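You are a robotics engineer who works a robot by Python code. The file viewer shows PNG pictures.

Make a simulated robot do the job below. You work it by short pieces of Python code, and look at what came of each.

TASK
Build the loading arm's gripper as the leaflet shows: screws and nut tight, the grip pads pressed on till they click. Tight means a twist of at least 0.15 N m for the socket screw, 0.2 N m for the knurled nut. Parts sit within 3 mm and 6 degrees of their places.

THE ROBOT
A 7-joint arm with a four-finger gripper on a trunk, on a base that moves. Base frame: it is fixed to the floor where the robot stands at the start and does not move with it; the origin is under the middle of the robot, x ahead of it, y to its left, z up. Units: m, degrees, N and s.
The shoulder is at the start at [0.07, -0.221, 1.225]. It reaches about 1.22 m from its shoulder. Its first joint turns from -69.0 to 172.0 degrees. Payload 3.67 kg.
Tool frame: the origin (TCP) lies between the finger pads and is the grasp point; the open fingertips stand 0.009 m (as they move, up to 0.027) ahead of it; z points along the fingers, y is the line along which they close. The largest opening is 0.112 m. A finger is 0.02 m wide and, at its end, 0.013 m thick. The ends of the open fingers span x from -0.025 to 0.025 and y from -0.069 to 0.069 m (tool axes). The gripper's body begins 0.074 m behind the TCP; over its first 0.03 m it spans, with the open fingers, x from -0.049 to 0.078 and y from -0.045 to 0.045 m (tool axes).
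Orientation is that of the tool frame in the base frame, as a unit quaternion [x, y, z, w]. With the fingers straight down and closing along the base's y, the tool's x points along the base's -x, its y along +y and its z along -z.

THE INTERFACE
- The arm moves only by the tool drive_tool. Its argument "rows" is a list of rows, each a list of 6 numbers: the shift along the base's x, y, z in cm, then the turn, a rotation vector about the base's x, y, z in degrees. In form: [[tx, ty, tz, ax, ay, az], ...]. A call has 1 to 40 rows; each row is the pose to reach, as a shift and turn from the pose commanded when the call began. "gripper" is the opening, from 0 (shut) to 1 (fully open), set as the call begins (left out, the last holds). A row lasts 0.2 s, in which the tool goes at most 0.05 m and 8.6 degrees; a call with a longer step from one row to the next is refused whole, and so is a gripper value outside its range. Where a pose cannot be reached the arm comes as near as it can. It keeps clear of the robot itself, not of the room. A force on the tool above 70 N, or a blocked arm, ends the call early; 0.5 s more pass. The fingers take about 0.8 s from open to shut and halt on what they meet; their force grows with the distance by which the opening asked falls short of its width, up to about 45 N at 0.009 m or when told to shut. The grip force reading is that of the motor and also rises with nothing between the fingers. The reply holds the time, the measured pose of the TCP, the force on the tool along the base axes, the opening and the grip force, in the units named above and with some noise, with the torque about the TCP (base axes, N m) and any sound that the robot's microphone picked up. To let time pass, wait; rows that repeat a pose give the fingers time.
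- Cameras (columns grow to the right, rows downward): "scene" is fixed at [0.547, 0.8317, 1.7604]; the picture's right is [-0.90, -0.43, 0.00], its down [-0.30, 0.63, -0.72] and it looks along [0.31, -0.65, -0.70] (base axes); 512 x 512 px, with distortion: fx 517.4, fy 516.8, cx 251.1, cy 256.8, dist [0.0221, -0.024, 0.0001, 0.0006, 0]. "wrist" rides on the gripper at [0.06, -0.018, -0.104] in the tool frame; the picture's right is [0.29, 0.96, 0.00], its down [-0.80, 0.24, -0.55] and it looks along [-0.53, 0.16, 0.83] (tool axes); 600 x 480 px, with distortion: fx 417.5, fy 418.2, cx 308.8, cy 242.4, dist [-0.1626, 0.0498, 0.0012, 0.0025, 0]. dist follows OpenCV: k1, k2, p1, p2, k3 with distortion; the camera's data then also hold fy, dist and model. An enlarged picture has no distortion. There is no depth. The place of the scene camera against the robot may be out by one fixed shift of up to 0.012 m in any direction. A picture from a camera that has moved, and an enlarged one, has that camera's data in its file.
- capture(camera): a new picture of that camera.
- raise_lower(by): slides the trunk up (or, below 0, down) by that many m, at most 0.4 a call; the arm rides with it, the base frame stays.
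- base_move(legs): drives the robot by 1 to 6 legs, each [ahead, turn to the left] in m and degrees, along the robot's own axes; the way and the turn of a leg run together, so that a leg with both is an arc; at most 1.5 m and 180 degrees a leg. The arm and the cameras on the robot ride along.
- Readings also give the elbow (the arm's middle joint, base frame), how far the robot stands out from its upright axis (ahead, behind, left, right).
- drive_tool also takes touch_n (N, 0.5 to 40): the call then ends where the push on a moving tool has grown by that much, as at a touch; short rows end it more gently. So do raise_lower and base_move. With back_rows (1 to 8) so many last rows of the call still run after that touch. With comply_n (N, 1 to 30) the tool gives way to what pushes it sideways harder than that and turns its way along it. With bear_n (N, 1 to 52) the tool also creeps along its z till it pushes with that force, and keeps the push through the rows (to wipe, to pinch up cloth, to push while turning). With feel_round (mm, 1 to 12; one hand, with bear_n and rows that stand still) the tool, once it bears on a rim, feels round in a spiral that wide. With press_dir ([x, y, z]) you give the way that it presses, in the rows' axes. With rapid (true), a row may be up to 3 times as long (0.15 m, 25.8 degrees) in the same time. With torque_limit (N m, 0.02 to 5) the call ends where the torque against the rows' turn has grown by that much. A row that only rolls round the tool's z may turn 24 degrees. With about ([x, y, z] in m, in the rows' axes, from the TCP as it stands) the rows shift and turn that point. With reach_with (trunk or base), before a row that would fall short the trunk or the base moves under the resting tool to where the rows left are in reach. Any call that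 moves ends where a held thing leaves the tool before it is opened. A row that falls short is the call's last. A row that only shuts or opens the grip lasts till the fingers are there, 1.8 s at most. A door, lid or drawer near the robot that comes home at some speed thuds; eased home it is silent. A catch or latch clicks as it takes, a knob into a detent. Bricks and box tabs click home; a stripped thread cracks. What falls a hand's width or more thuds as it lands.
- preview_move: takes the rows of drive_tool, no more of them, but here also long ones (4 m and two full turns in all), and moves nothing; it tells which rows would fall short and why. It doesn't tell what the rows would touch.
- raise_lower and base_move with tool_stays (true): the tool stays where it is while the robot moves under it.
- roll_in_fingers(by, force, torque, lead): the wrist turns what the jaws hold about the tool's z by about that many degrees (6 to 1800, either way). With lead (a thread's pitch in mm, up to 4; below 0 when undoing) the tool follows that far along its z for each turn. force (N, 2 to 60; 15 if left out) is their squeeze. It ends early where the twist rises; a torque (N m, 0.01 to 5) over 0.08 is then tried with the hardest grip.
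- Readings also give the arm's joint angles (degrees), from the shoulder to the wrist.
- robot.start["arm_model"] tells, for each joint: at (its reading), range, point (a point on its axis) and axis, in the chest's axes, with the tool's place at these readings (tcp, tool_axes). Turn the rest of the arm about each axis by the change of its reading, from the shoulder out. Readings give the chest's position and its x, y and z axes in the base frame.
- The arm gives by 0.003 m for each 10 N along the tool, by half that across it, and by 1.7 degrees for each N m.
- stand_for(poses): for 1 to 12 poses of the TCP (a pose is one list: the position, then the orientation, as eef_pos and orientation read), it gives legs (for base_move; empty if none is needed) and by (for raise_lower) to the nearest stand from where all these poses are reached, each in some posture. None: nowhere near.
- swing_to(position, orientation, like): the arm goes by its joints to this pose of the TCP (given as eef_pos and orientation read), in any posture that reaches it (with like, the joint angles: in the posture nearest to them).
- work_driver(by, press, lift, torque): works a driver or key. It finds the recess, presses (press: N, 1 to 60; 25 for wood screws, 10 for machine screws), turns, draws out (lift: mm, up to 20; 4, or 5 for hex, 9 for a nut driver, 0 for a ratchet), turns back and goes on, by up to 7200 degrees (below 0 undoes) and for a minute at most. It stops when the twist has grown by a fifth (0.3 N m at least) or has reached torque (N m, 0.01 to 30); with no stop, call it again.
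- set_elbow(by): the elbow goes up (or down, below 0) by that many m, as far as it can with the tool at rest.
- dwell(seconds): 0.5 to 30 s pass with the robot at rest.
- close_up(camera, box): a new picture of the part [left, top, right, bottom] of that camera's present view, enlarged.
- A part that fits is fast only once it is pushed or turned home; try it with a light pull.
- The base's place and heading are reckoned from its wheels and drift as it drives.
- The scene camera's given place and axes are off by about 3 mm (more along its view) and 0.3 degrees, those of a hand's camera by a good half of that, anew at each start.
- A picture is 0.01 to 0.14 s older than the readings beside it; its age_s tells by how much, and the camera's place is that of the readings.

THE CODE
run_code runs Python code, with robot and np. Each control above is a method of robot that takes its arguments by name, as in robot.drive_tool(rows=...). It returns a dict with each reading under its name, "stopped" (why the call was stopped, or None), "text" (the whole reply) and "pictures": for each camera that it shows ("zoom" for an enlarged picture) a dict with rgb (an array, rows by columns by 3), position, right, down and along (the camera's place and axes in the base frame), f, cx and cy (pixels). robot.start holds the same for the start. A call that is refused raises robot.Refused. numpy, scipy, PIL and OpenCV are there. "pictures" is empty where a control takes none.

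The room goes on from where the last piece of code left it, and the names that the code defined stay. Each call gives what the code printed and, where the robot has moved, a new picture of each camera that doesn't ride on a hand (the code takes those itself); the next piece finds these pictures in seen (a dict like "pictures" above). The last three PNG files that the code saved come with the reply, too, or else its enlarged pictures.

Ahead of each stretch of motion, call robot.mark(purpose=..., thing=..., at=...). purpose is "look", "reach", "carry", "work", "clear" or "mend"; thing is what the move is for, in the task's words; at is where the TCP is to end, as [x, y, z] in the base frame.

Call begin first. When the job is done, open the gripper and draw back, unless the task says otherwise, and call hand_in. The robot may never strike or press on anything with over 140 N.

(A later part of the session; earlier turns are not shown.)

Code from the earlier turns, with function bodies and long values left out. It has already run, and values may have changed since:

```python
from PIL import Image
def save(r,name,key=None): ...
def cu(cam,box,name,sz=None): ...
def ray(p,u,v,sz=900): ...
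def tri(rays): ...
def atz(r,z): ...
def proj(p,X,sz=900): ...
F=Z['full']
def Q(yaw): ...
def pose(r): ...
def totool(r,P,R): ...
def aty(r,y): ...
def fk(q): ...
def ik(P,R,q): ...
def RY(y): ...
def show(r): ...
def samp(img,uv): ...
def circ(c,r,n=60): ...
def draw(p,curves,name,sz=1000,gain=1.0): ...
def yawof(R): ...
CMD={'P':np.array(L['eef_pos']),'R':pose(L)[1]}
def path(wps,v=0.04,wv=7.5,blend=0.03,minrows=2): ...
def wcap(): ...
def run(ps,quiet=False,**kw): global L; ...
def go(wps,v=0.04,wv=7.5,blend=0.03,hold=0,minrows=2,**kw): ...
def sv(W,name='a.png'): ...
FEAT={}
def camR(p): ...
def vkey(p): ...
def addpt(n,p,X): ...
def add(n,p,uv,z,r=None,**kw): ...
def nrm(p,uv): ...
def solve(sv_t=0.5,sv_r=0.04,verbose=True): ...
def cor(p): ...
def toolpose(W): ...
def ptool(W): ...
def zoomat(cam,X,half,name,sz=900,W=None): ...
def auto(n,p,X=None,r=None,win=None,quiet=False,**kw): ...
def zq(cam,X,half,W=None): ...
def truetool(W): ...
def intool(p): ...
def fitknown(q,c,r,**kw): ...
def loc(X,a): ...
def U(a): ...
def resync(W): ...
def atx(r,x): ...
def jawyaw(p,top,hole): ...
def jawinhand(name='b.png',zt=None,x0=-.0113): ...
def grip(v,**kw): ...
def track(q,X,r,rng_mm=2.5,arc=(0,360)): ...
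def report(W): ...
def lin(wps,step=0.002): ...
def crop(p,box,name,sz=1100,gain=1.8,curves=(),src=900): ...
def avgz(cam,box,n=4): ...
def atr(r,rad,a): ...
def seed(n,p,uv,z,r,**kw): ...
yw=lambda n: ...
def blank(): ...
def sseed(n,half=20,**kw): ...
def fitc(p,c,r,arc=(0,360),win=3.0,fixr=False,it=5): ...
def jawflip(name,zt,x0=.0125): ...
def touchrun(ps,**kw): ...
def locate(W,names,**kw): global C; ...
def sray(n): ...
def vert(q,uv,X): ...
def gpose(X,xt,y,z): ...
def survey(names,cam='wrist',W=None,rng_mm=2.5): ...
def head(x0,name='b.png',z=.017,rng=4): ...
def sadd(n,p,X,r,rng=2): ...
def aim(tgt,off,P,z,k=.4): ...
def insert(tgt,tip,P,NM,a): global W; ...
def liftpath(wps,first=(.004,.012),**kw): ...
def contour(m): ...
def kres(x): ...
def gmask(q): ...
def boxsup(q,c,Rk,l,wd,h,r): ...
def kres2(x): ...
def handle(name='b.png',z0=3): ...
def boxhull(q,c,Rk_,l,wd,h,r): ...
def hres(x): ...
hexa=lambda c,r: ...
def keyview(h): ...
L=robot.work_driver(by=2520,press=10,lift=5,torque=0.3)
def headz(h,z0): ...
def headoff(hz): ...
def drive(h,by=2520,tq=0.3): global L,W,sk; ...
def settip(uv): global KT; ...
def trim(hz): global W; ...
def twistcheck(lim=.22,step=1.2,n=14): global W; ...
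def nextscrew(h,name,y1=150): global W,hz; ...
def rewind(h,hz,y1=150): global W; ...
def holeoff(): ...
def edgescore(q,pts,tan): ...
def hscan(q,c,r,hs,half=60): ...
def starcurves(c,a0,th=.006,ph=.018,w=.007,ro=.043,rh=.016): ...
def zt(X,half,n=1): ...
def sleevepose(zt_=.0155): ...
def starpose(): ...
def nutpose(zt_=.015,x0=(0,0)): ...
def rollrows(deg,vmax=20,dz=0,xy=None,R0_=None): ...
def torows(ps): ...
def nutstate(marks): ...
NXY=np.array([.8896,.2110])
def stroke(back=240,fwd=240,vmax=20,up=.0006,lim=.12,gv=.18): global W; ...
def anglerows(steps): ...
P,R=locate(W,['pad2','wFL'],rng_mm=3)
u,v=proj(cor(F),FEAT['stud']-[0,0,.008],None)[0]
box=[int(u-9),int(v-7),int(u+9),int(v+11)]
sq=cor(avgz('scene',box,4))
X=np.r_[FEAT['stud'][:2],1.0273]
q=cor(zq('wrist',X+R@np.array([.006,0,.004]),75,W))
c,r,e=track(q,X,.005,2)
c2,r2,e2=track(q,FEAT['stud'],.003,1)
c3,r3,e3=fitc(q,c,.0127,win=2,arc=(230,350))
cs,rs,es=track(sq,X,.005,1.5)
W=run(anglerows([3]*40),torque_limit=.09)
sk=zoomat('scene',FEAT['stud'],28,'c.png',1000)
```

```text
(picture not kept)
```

```python
def yawrows(ys_,z=1.0432): return [(np.r_[NXY,z],RY(y)) for y in ys_]
y0=yawof(CMD['R']);print(y0,CMD['P'])
CMD['P']=CMD['P']*[0,0,1]+[.8903,.2104,0]-np.array([.0007,-.0005,0])*0   # commanded pose is the measured one
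NXY=CMD['P'][:2].copy();z0=CMD['P'][2]
W=run(yawrows([y0+2.5,y0+5],z0))
W=grip(.255)
robot.mark(purpose='work',thing='red star, to its place between the jaws',at=list(CMD['P']))
W=run(yawrows(np.linspace(y0+5,-34.6,13)[1:],z0),torque_limit=.1)
if L['stopped']: resync(W)
P,R,nt,sa=nutstate(['P240','P120','wNR'])
sk=zoomat('scene',FEAT['stud'],28,'c.png',1000);draw(cor(sk),[],'c.png',1000,1.5);blank()
```

```text
0.6960748464752892 [0.8911 0.2105 1.0431]
t 683.8 stop None pos [0.8913, 0.2109, 1.0429] rot [ 5.39  0.23 -0.01] F [0.1, -1.3, -0.6] M [0.01, -0.03, 0.02] open 0.0235 gf 19.1 q [153.1, 11.2, -11.8, 121.3, -8.8, -30.6, 6.8]
   > joints allow a turn about the tool's z of: [140.0, -230.0]
   cmd [0.8903 0.2104 1.0431] meas-cmd [ 1.     0.5   -0.234] cam in cmd tool [  60.5438  -16.5728 -105.466 ]
t 684.6 stop None pos [0.8907, 0.2113, 1.0432] rot [ 5.5   0.23 -0.01] F [-0.1, 0.6, -0.7] M [0.01, 0.01, -0.02] open 0.029 gf 0.2 q [153.1, 11.2, -11.8, 121.2, -8.8, -30.6, 6.8]
   > mean force: [-0.05, -0.34, -0.3]
   > joints allow a turn about the tool's z of: [140.0, -230.0]
   cmd [0.8903 0.2104 1.0431] meas-cmd [0.4   0.9   0.066] cam in cmd tool [  60.0465  -15.6174 -105.866 ]
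t 687.3 stop None pos [0.8915, 0.2106, 1.0425] rot [-34.44   0.14  -0.08] F [-0.3, -0.1, 1.0] M [-0.03, 0.01, -0.01] open 0.029 gf 0.0 q [151.1, 4.0, -16.5, 121.2, 8.9, -30.4, 30.7]
   > joints allow a turn about the tool's z of: [100.0, -270.0]
   cmd [0.8903 0.2104 1.0431] meas-cmd [ 1.2    0.2   -0.634] cam in cmd tool [  59.9276  -16.6795 -103.566 ]
   P240 [0.34 0.66] d 9.01 e 0.011 
   P120 [0.51 0.68] d 9.02 e 0.009 
   wNR [0.45 0.83] d 17.9 e 0.054 
scene [ 9.4958 -2.8745 -8.0711 -0.2618 -0.04    0.061 ] mount(tool) [-0.3234 -0.7891 -1.167 ] [ 0.067  -0.0307  0.0057] pads [ 0.1751  0.036   0.027  -0.0867] rms 0.026059706858586263 0.13778154875543733
true tool [ 890.59  210.65 1042.63] [-34.56   0.09  -0.15] -cmd [ 0.29  0.25 -0.5 ]
nut top on axis [ 890.2613  210.3399 1027.5896] by size [ 890.5152  210.2587 1027.0749] 0.013259485783320875 in tool [-0.1571 -0.3215 15.5565]
pin [ 853.5557  209.8339 1030.    ] 10.02 0.024 z by size 1030.1800517535094 r 36.74389737832128 angle -179.0489142717502 off its place 1.8010857282498023 rel. to hand 5.51062898979319
at 687 s; pictures: scene, b.png, c.png, z.png
```

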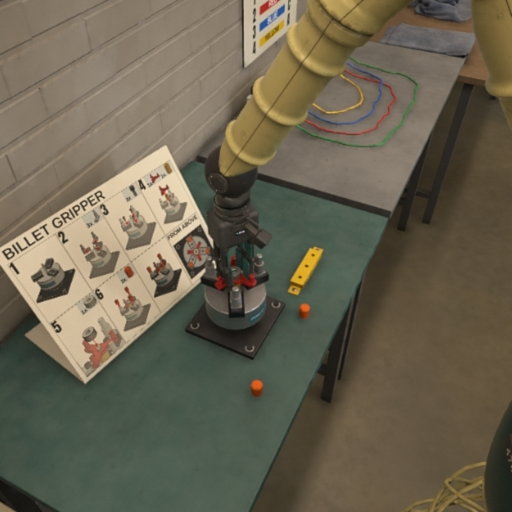

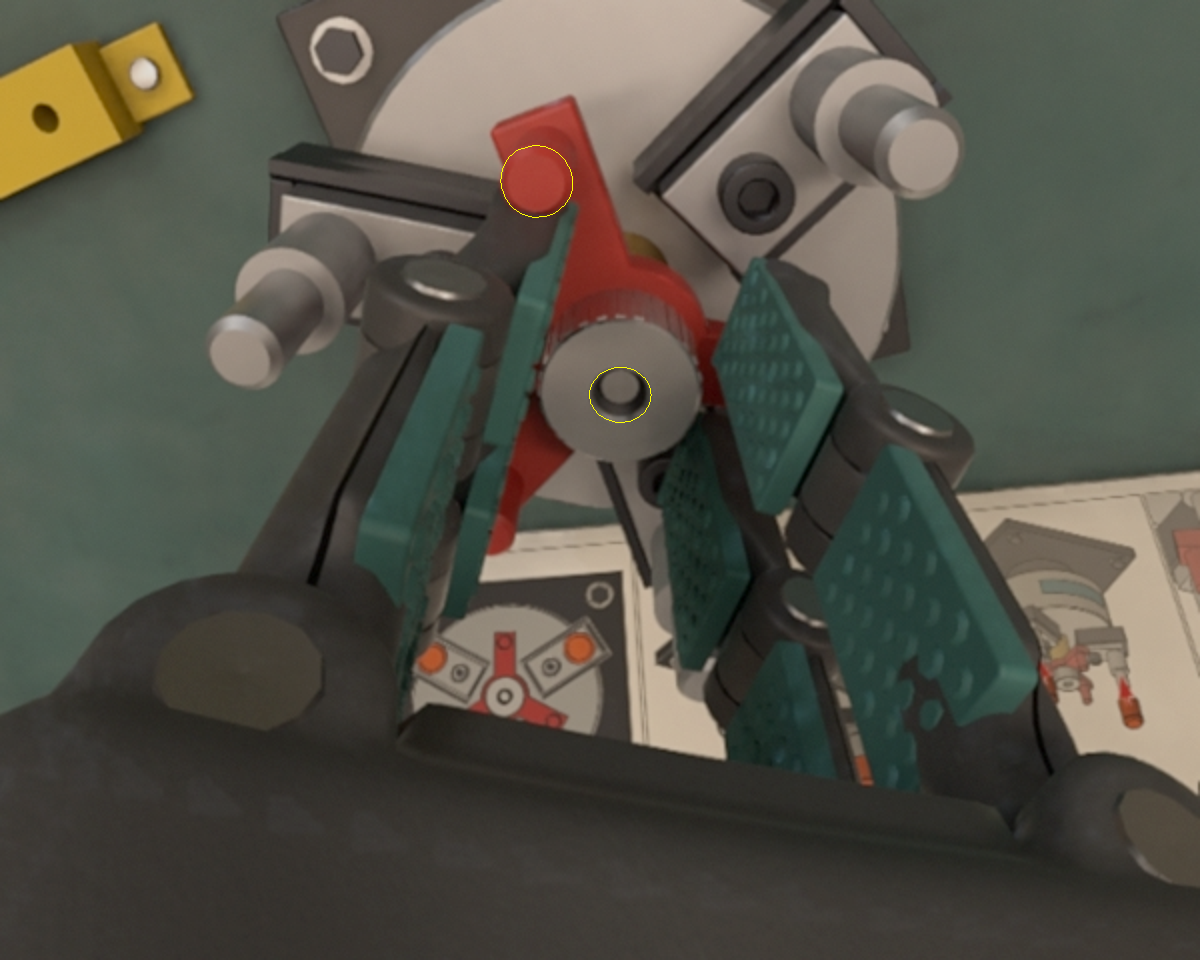

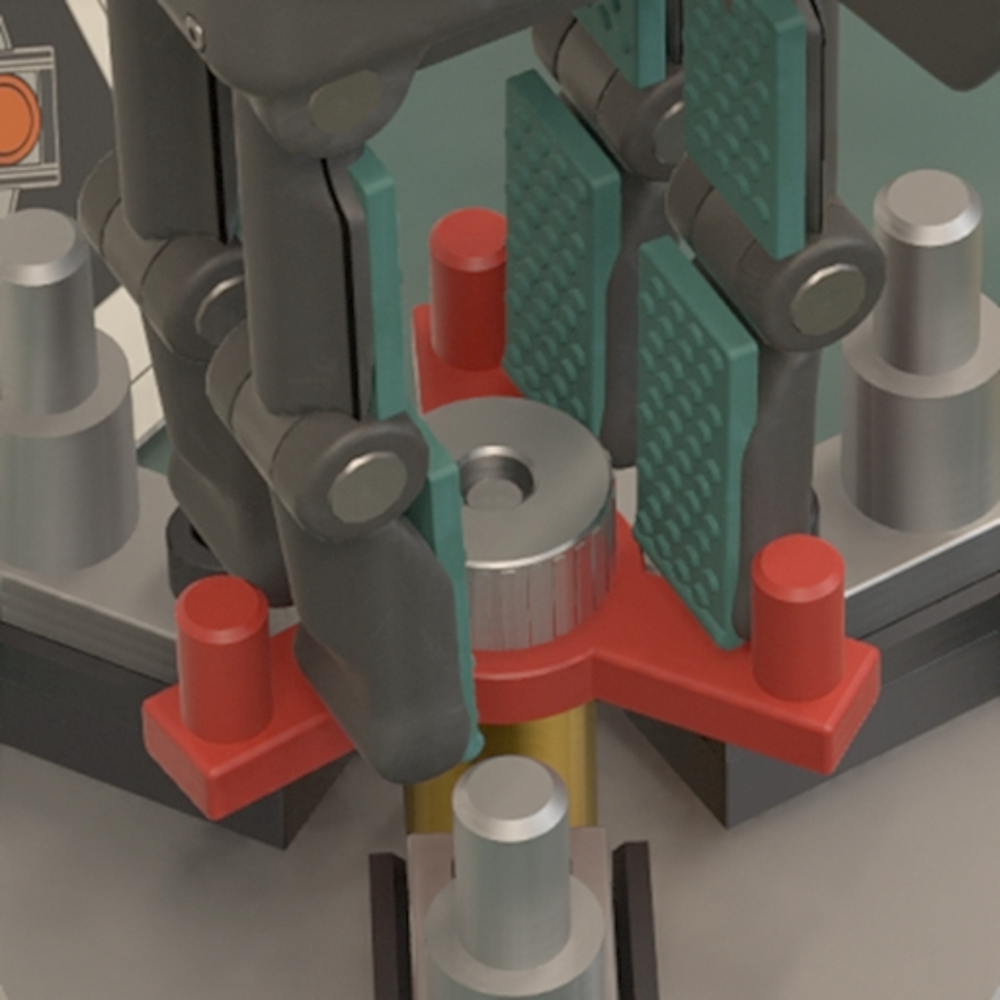

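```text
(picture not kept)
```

```python
robot.mark(purpose='work',thing='knurled nut',at=list(CMD['P']))
NXY=np.array([.8900,.2103]);z0=1.0434
W=run(yawrows([-30,-25.4],z0),quiet=True)
W=grip(0)
P,R,nt,sa=nutstate(['P240','P120','wNR'])
qa=zt([0,0,.016],62)
W=run(yawrows(-25.4-np.cumsum([1.5,1.5,1,1]+[.7]*10),z0),torque_limit=.3)
if L['stopped']: resync(W)
P,R,nt,sa=nutstate(['P240','P120','wNR'])
qb=zt([0,0,.016],62)
Image.fromarray((255*(np.hstack([qa['rgb'],qb['rgb']])/255.)**(1/1.5)).astype(np.uint8)).resize((1500,600),Image.BICUBIC).save('a.png')
sk=zoomat('scene',FEAT['stud'],28,'c.png',1000);draw(cor(sk),[],'c.png',1000,1.5)
```

```text
t 688.7 stop None pos [0.89, 0.2114, 1.0426] rot [-25.29   0.14  -0.09] F [0.0, -1.3, 1.1] M [-0.03, 0.01, 0.02] open 0.0234 gf 44.4 q [151.7, 5.5, -15.4, 121.3, 5.0, -30.2, 25.2]
   > mean force: [-0.12, -1.3, -0.19]
   > joints allow a turn about the tool's z of: [100.0, -260.0]
   cmd [0.89   0.2103 1.0434] meas-cmd [ 0.   1.1 -0.8] cam in cmd tool [  60.0544  -16.6709 -104.2   ]
   P240 [0.45 0.51] d 9.02 e 0.011 
   P120 [0.4  0.68] d 9.03 e 0.01 
wNR out of view
scene [ 9.512  -2.874  -8.0857 -0.2617 -0.0399  0.0608] mount(tool) [-0.3267 -0.7916 -1.1626] [ 0.0671 -0.0307  0.0055] pads [ 0.1728  0.0362  0.0277 -0.0864] rms 0.025935034469265095 0.1372860998869985
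true tool [ 889.91  210.76 1043.28] [-25.41   0.15  -0.1 ] -cmd [-0.09  0.46 -0.12]
nut top on axis [ 890.2909  210.3746 1027.4874] by size [ 890.5521  210.3359 1026.9777] 0.013769728649258746 in tool [-0.7911 -0.0637 16.3051]
pin [ 853.7256  209.2987 1030.    ] 10.01 0.012 z by size 1030.110475389413 r 36.59539800865502 angle -178.1900557221087 off its place 2.6599442778912987 rel. to hand -2.780705314252259
t 692.1 stop None pos [0.8901, 0.2115, 1.0425] rot [-36.83   0.14  -0.07] F [1.8, 1.6, 0.3] M [-0.01, 0.05, 0.19] open 0.0234 gf 44.3 q [151.1, 3.5, -16.8, 121.3, 10.1, -30.5, 32.0]
   > joints allow a turn about the tool's z of: [90.0, -270.0]
   cmd [0.89   0.2103 1.0434] meas-cmd [ 0.1  1.2 -0.9] cam in cmd tool [  61.0456  -16.9655 -104.9   ]
   P240 [-0.35  1.07] d 9.07 e 0.01 
   P120 [-0.06  1.78] d 9.09 e 0.01 
   wNR [-0.83  1.58] d 17.96 e 0.048 
scene [ 9.59   -2.9317 -8.0259 -0.2692 -0.0382  0.0611] mount(tool) [-0.3408 -0.7936 -1.1248] [ 0.0632 -0.0299  0.0061] pads [ 0.1573  0.0351  0.013  -0.0841] rms 0.026081605867830423 0.13629388510814736
true tool [ 890.01  210.83 1043.32] [-36.74   0.16  -0.11] -cmd [ 0.01  0.53 -0.08]
nut top on axis [ 890.2696  210.3857 1027.5851] by size [ 890.5436  210.2869 1027.0234] 0.009018405361805027 in tool [-0.7671 -0.06   16.2996]
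pin [ 853.7262  212.0389 1030.    ] 10.0 0.024 z by size 1030.054486647824 r 36.61195928642773 angle 177.5659220940244 off its place -1.5840779059756187 rel. to hand 4.3034116797068975
at 692 s; pictures: scene, b.png, a.png, c.png
```

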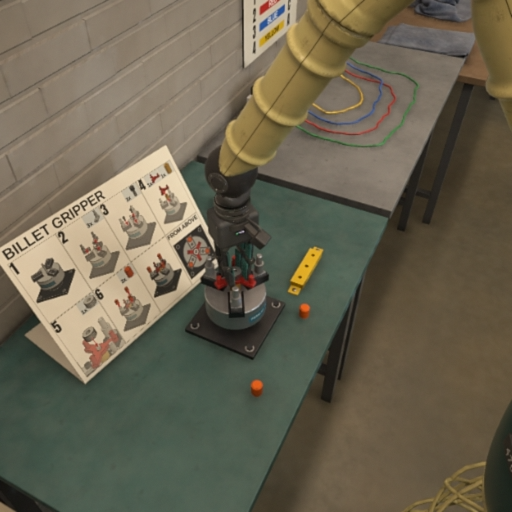

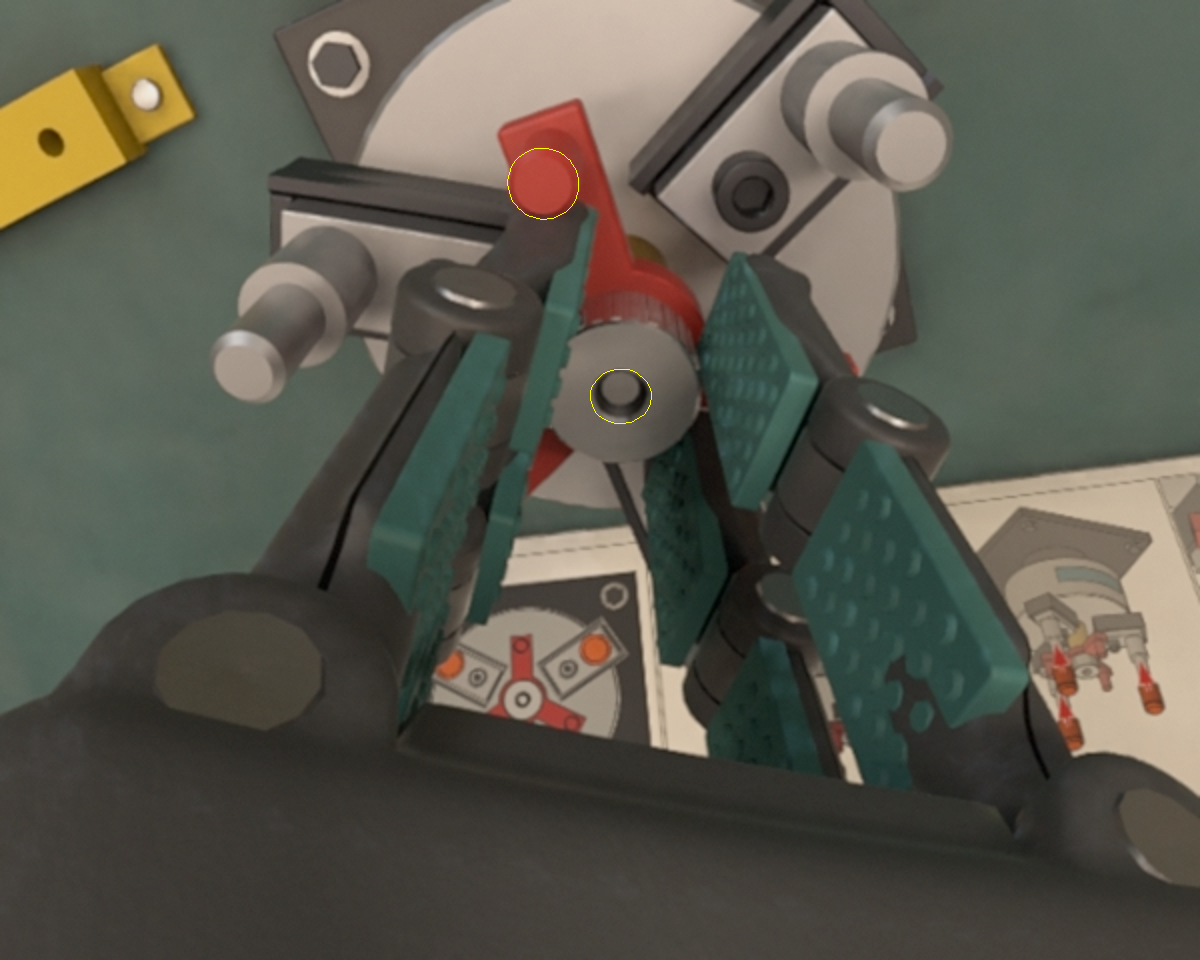

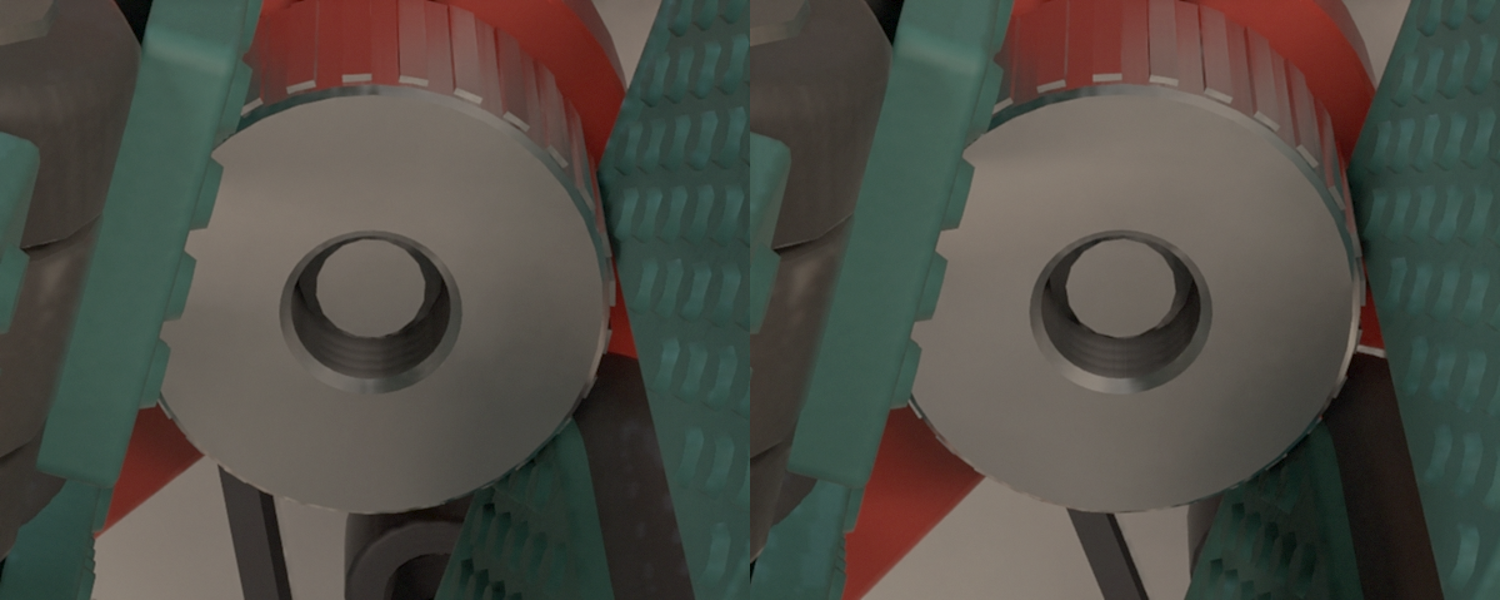

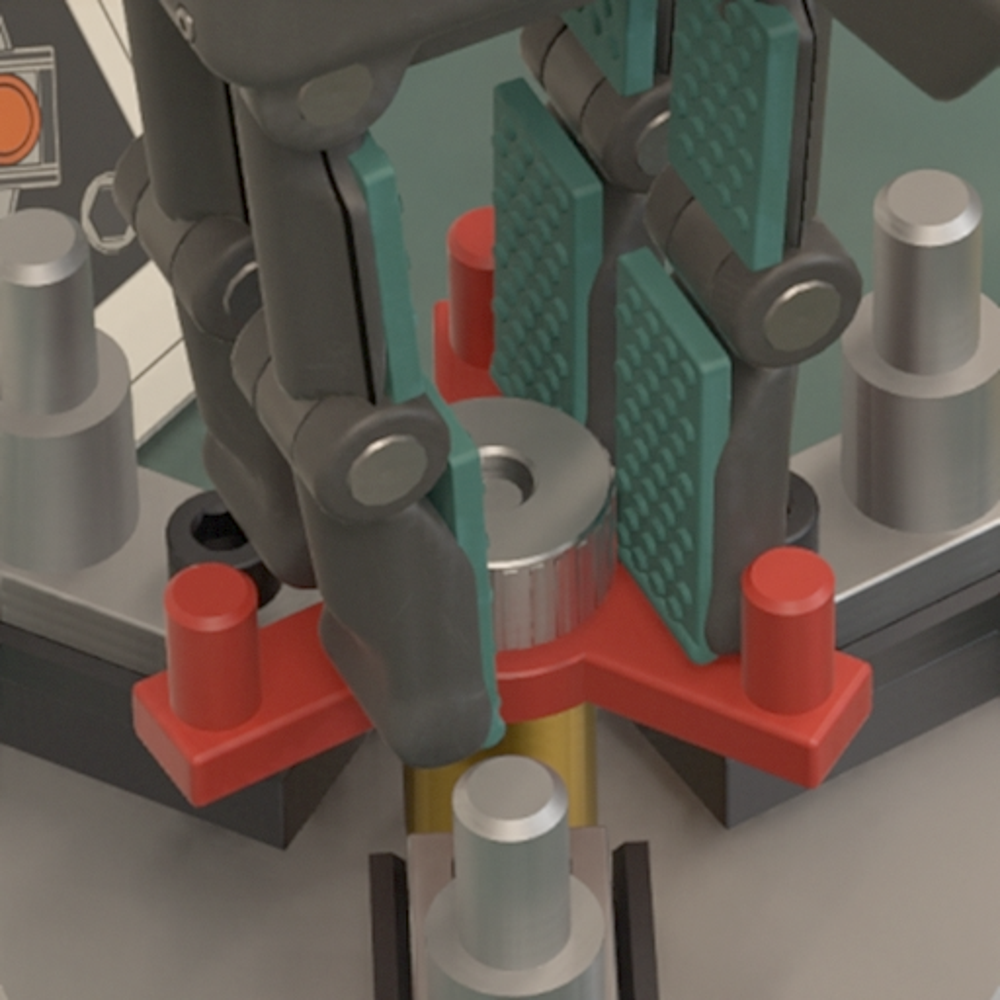

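```python
W=grip(.255,quiet=True)
NXY=np.array([.8902,.2101])
W=run(yawrows([-33,-29,-26.5,-24.6],z0),torque_limit=.1)
if L['stopped']: resync(W)
P,R,nt,sa=nutstate(['P240','P120'])
W=grip(0)
P,R,nt,sa=nutstate(['P240','P120'])
qa=zt([0,0,.016],62);y0=yawof(CMD['R'])
W=run(yawrows(y0-np.cumsum([1]*4+[.8]*8),z0),torque_limit=.32)
if L['stopped']: resync(W)
P,R,nt,sa=nutstate(['P240','P120','wNR'])
qb=zt([0,0,.016],62)
Image.fromarray((255*(np.hstack([qa['rgb'],qb['rgb']])/255.)**(1/1.5)).astype(np.uint8)).resize((1500,600),Image.BICUBIC).save('a.png')
sk=zoomat('scene',FEAT['stud'],28,'c.png',1000);draw(cor(sk),[],'c.png',1000,1.5)
```

```text
t 694.6 stop stopped in row 4: the torque grew by the amount asked; the commanded pose is now the measured one pos [0.8894, 0.2115, 1.0431] rot [-26.13   0.28  -0.17] F [0.2, 1.0, 0.3] M [0.0, 0.0, -0.01] open 0.0284 gf 0.0 q [151.6, 5.1, -15.6, 121.3, 5.4, -30.4, 25.6]
   > joints allow a turn about the tool's z of: [100.0, -260.0]
   > stopped in row 4: the torque grew by the amount asked; the commanded pose is now the measured one
   cmd [0.8902 0.2101 1.0434] meas-cmd [-0.8  1.4 -0.3] cam in cmd tool [  61.9705  -15.5044 -103.8   ]
   P240 [-0.51  0.11] d 8.99 e 0.01 
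   P120 [-0.45 -0.09] d 9.0 e 0.01 
scene [ 9.5864 -2.9325 -8.0229 -0.2698 -0.0381  0.0615] mount(tool) [-0.343  -0.7912 -1.1202] [ 0.0629 -0.0302  0.0063] pads [ 0.1552  0.0344  0.0094 -0.0837] rms 0.02596800478716631 0.1363431404825877
true tool [ 888.92  210.94 1043.07] [-26.19   0.36  -0.3 ] -cmd [-0.04 -0.27  0.09]
nut top on axis [ 890.2821  210.3835 1027.4872] by size [ 890.4954  210.3475 1027.0743] 0.013252217079378036 in tool [-1.7248  0.2867 15.9933]
pin [ 853.6776  212.1891 1030.    ] 10.01 0.013 z by size 1030.0793412982093 r 36.661308498167564 angle 177.33620187225165 off its place -1.8137981277483561 rel. to hand -6.4781897374663515
t 695.2 stop None pos [0.8895, 0.2118, 1.043] rot [-26.24   0.39  -0.15] F [-1.2, 1.6, 1.9] M [0.02, 0.04, -0.05] open 0.024 gf 44.8 q [151.5, 5.2, -15.5, 121.3, 5.5, -30.5, 25.6]
   > mean force: [-0.84, 1.06, 0.68]
   > joints allow a turn about the tool's z of: [100.0, -260.0]
   cmd [0.889  0.2112 1.043 ] meas-cmd [0.5396 0.592  0.0175] cam in cmd tool [  60.21    -18.1431 -103.9162]
   P240 [-0.51  0.04] d 9.0 e 0.01 
   P120 [-0.45 -0.1 ] d 9.01 e 0.01 
scene [ 9.5819 -2.9331 -8.0178 -0.2704 -0.038   0.0619] mount(tool) [-0.3449 -0.7888 -1.1163] [ 0.0626 -0.0305  0.0065] pads [ 0.1534  0.0337  0.0058 -0.0833] rms 0.025863255840756057 0.13642502986223334
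true tool [ 888.97  211.15 1042.97] [-26.22   0.39  -0.24] -cmd [ 0.01 -0.06 -0.02]
nut top on axis [ 890.2736  210.3719 1027.458 ] by size [ 890.5125  210.3308 1026.9947] 0.008572374085088786 in tool [-1.8149  0.0601 15.9636]
pin [ 853.6638  212.1413 1030.    ] 10.01 0.014 z by size 1030.0719819582366 r 36.6667401530495 angle 177.41221361987448 off its place -1.7377863801255273 rel. to hand -6.366526683213522
t 698.1 stop None pos [0.8899, 0.2114, 1.0426] rot [-35.86   0.15   0.29] F [-1.5, 2.3, 0.1] M [0.03, 0.01, 0.24] open 0.0236 gf 44.4 q [151.1, 3.8, -16.7, 121.3, 9.8, -30.5, 31.2]
   > joints allow a turn about the tool's z of: [90.0, -270.0]
   cmd [0.8902 0.2101 1.0434] meas-cmd [-0.3  1.3 -0.8] cam in cmd tool [  60.1008  -18.6788 -103.4   ]
   P240 [ 0.1  -0.11] d 8.98 e 0.012 
   P120 [ 0.09 -0.51] d 8.98 e 0.009 
   wNR [ 0.32 -0.19] d 17.87 e 0.05 
scene [ 9.5641 -2.9656 -8.0055 -0.2714 -0.0395  0.0622] mount(tool) [-0.3396 -0.7872 -1.1257] [ 0.0632 -0.0313  0.0059] pads [ 0.1575  0.0343  0.0101 -0.084 ] rms 0.02569635929723815 0.13663779910262003
true tool [ 889.44  210.96 1042.97] [-35.81   0.21   0.09] -cmd [-0.76  0.86 -0.43]
nut top on axis [ 890.2596  210.376  1027.4543] by size [ 890.4885  210.2992 1026.9915] 0.013736381519938444 in tool [-1.3015  0.0937 15.9762]
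pin [ 853.6758  212.5138 1030.    ] 10.0 0.024 z by size 1029.9823628334566 r 36.67448832412021 angle 176.81729211167632 off its place -2.3327078883236823 rel. to hand 2.6234350548871816
at 698 s; pictures: scene, b.png, a.png, c.png
```

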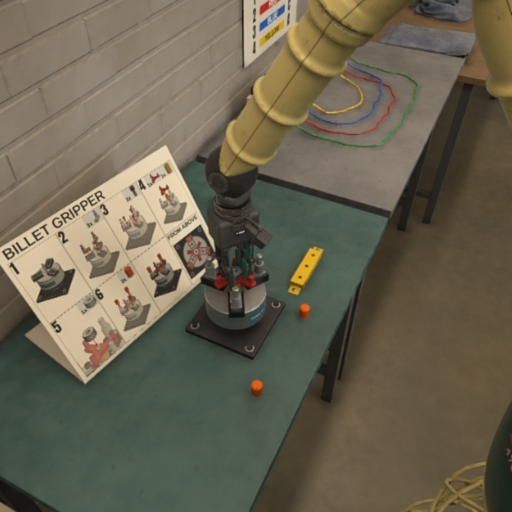

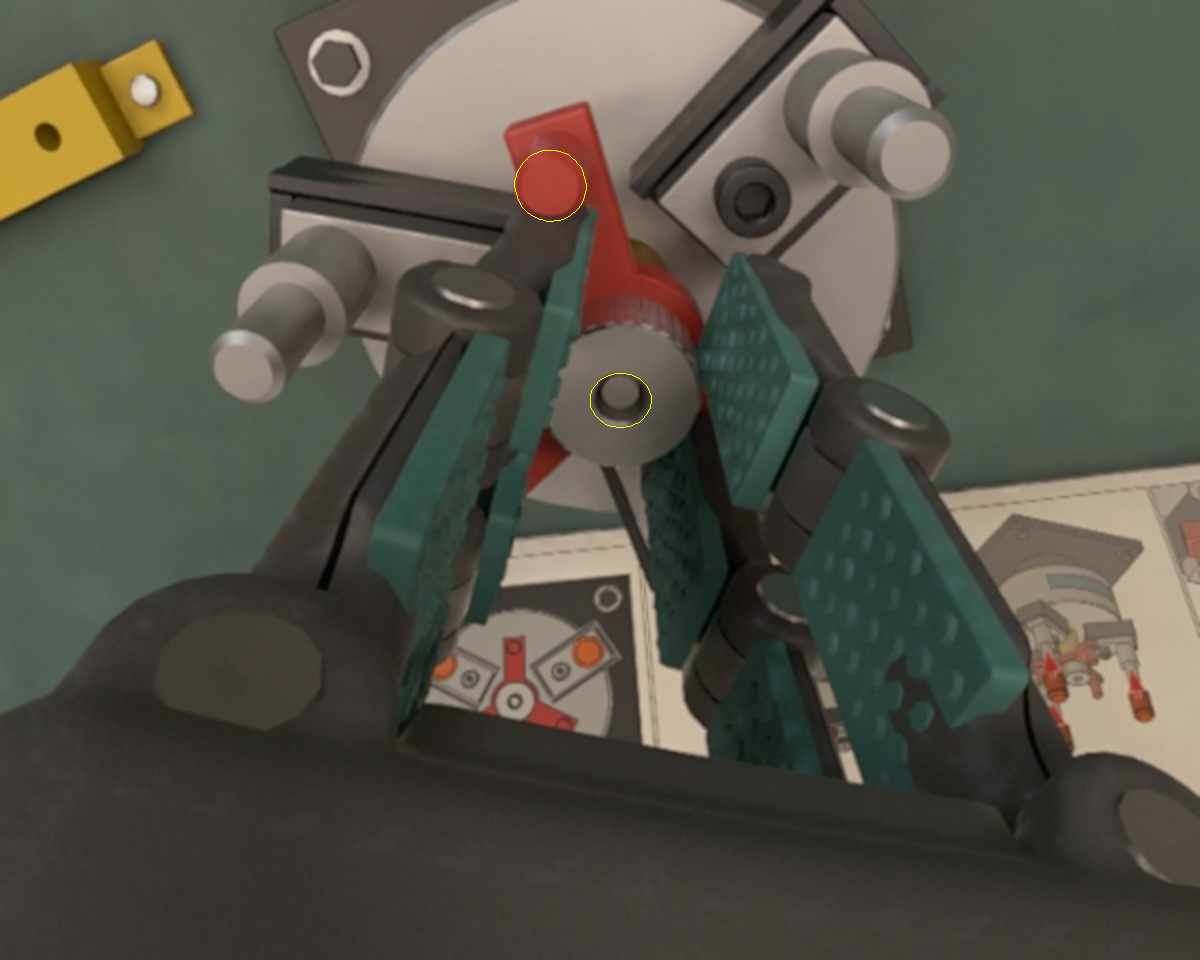

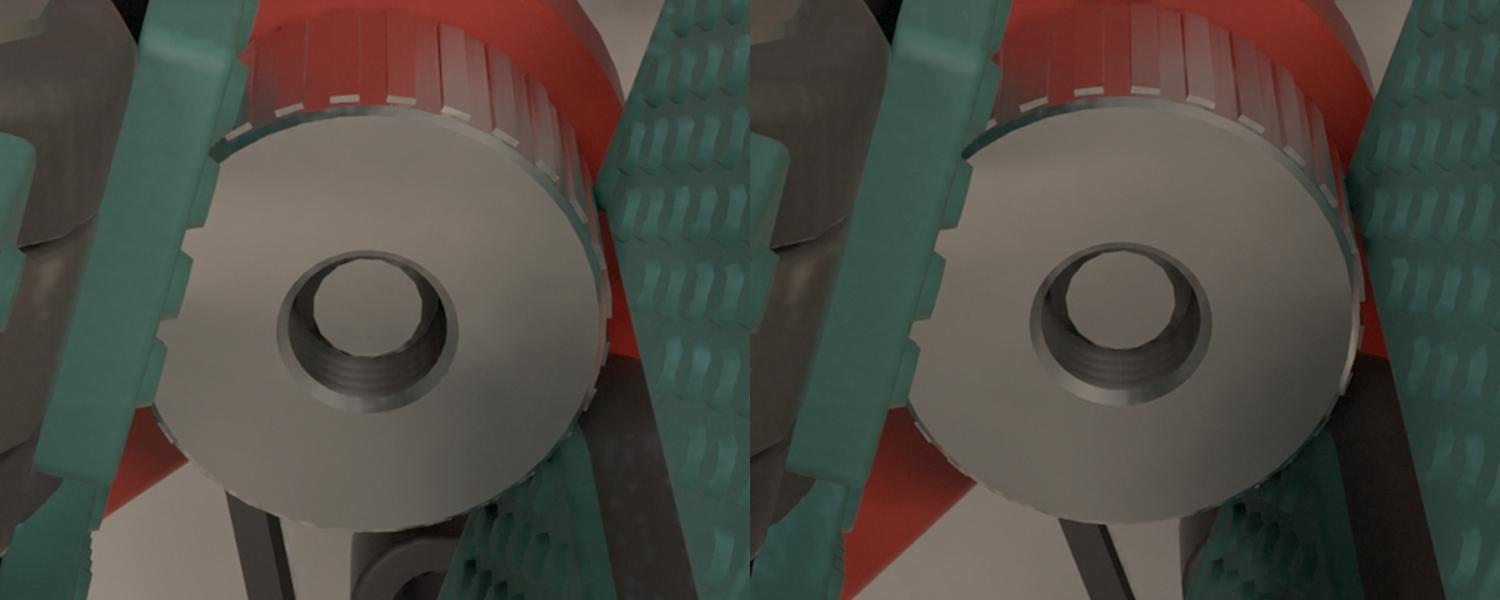

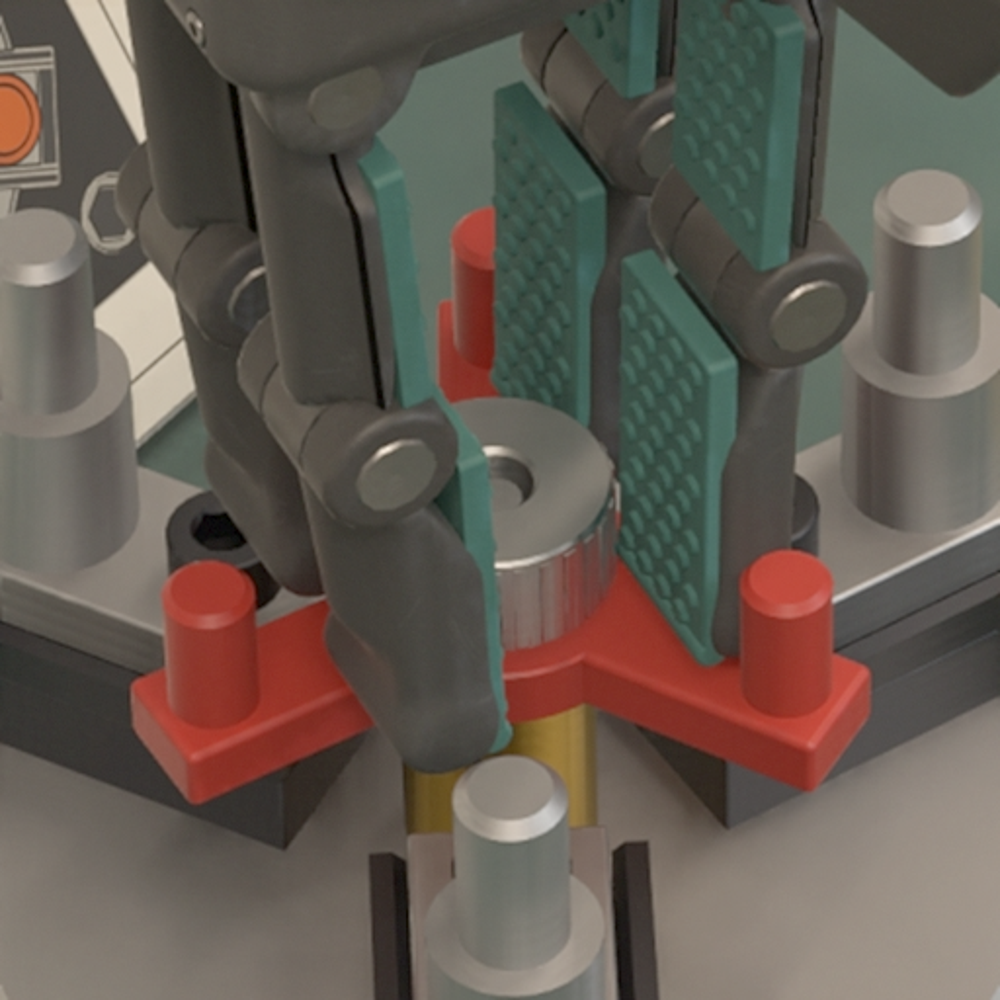

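```python
def pinx():
    X=np.array([.031,-.018,CMD['P'][2]-1.030]);c,r,e=track(zt(X,60),X,.005,5);print('pin in tool',c*1000,round(e,3),'(touches at x 29.8)');return c
W=grip(.255);pinx()
NXY=np.array([.8903,.2099])
W=run(yawrows([-33,-30.5,-28.7],z0))
P,R,nt,sa=nutstate(['P240','P120']);pinx()
```

```text
t 698.9 stop None pos [0.8907, 0.2104, 1.0431] rot [-36.36   0.07  -0.22] F [-0.9, -0.2, -0.5] M [0.01, 0.02, -0.01] open 0.0287 gf 0.2 q [151.1, 3.3, -16.9, 121.3, 9.9, -30.4, 31.7]
   > mean force: [-0.71, 1.04, -0.36]
   > joints allow a turn about the tool's z of: [90.0, -270.0]
   cmd [0.8902 0.2101 1.0434] meas-cmd [ 0.5  0.3 -0.3] cam in cmd tool [  59.5981  -18.1815 -104.9   ]
pin in tool [ 31.1895 -19.3309  13.4   ] 0.017 (touches at x 29.8)
t 699.8 stop None pos [0.8897, 0.2103, 1.0419] rot [-28.71   0.09  -0.33] F [-3.0, 2.0, 0.0] M [0.05, 0.09, -0.04] open 0.0287 gf 0.2 q [151.5, 4.7, -16.0, 121.4, 6.7, -30.3, 27.0]
   > joints allow a turn about the tool's z of: [100.0, -260.0]
   cmd [0.8903 0.2099 1.0434] meas-cmd [-0.6  0.4 -1.5] cam in cmd tool [  62.8438  -18.9012 -103.7   ]
   P240 [-2.07  0.52] d 8.97 e 0.011 
   P120 [-2.09  0.12] d 8.99 e 0.01 
scene [ 9.54   -2.9204 -8.0307 -0.2704 -0.0387  0.0637] mount(tool) [-0.3504 -0.7792 -1.1043] [ 0.0624 -0.0322  0.0073] pads [ 0.1483  0.0332 -0.0025 -0.0822] rms 0.025594561028461017 0.13674184452135116
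true tool [ 888.94  209.61 1043.43] [-28.85   0.13  -0.25] -cmd [-1.36 -0.29  0.03]
nut top on axis [ 890.2564  210.396  1027.366 ] by size [ 890.4872  210.3515 1026.9173] 0.013161942186911656 in tool [-0.9996  1.4739 16.5088]
pin [ 853.5964  212.4857 1030.    ] 10.0 0.012 z by size 1030.0122138006168 r 36.73188338368463 angle 176.88082395440478 off its place -2.2691760455952306 rel. to hand -4.267760131441605
pin in tool [ 32.3677 -14.4753  13.4   ] 0.016 (touches at x 29.8)
at 700 s; pictures: scene, b.png
```

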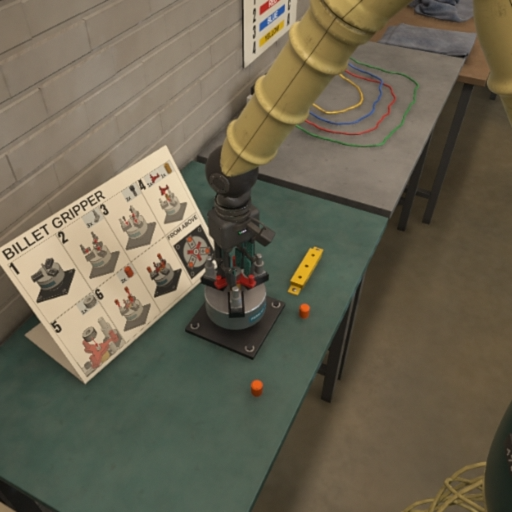

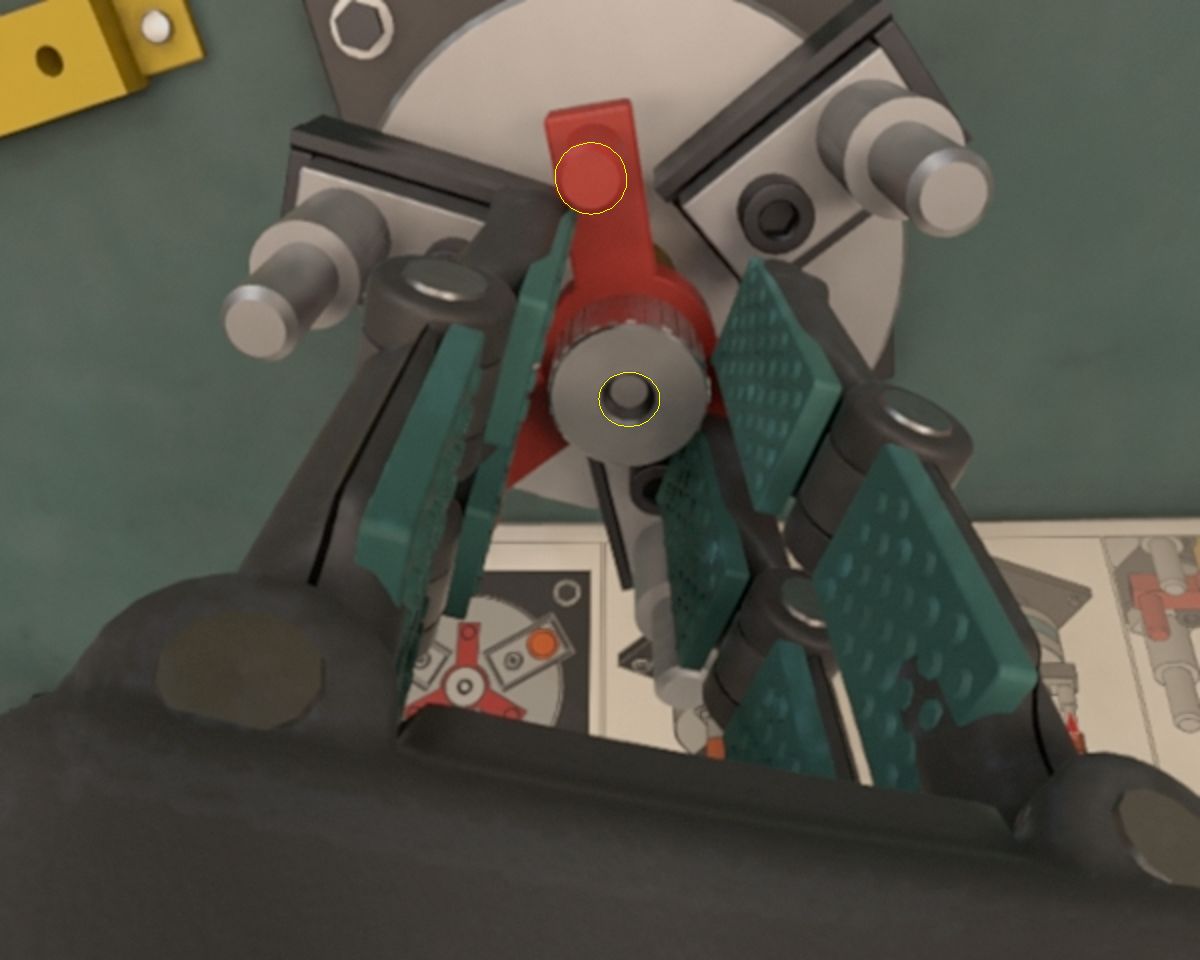

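```python
NXY=np.array([.8904,.2101])
W=run(yawrows([-30.2],z0),quiet=True)
W=grip(0);pinx();c=nutpose(.0162)
qa=zt([0,0,.016],62)
W=run(yawrows(-30.2-np.cumsum([.8]*8),z0),torque_limit=.36)
if L['stopped']: resync(W)
P,R,nt,sa=nutstate(['P240','P120','wNR']);pinx()
qb=zt([0,0,.016],62)
Image.fromarray((255*(np.hstack([qa['rgb'],qb['rgb']])/255.)**(1/1.5)).astype(np.uint8)).resize((1500,600),Image.BICUBIC).save('a.png')
print([robot.capture(camera='wrist').get('wrist_torque') for i in range(3)])
```

```text
t 700.8 stop None pos [0.8891, 0.2102, 1.0427] rot [-30.27   0.25  -0.05] F [-1.0, 5.8, -0.4] M [0.03, 0.04, -0.06] open 0.0232 gf 45.3 q [151.4, 4.7, -16.1, 121.2, 7.4, -30.4, 27.8]
   > mean force: [-1.71, 3.12, 0.42]
   > joints allow a turn about the tool's z of: [100.0, -260.0]
   cmd [0.8904 0.2101 1.0434] meas-cmd [-1.3  0.1 -0.7] cam in cmd tool [  60.5834  -18.3676 -104.7   ]
pin in tool [ 32.6028 -16.6887  13.4   ] 0.016 (touches at x 29.8)
bore [-0.1578  0.0457 16.2   ] 9.97 0.014 rim [-0.1561  0.0459 16.2   ] 25.25 1.0 bottom [-0.4092  0.0253 29.7   ] 1.0
t 703.7 stop None pos [0.889, 0.2102, 1.0426] rot [-35.75   0.11   0.04] F [-2.5, 3.1, 0.7] M [0.04, -0.1, 0.26] open 0.0232 gf 44.8 q [151.1, 3.7, -16.7, 121.3, 9.8, -30.4, 31.2]
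   > joints allow a turn about the tool's z of: [90.0, -270.0]
   cmd [0.8904 0.2101 1.0434] meas-cmd [-1.4  0.1 -0.8] cam in cmd tool [  60.3893  -18.8157 -103.7   ]
   P240 [-0.24  0.15] d 8.99 e 0.011 
   P120 [-0.47 -0.15] d 8.98 e 0.01 
   wNR [-0.02 -0.09] d 17.88 e 0.059 
scene [ 9.5    -2.8674 -8.0845 -0.2662 -0.0392  0.0642] mount(tool) [-0.3536 -0.7752 -1.1059] [ 0.0641 -0.0331  0.0076] pads [ 0.1481  0.0333 -0.0026 -0.0821] rms 0.02558895451054991 0.13684046532985147
true tool [ 890.15  210.46 1043.45] [-35.78   0.05  -0.05] -cmd [-0.25  0.36  0.05]
nut top on axis [ 890.2399  210.396  1027.3566] by size [ 890.4722  210.3185 1026.8822] 0.008652234631837905 in tool [-0.3458  0.0948 16.5639]
pin [ 853.6458  212.8395 1030.    ] 10.0 0.017 z by size 1029.985957814444 r 36.69987860698794 angle 176.32441219709182 off its place -2.8255878029081885 rel. to hand 2.103041789951334
pin in tool [ 31.025  -19.3971  13.4   ] 0.013 (touches at x 29.8)
[None, None, None]
at 704 s; pictures: scene, b.png, a.png
```

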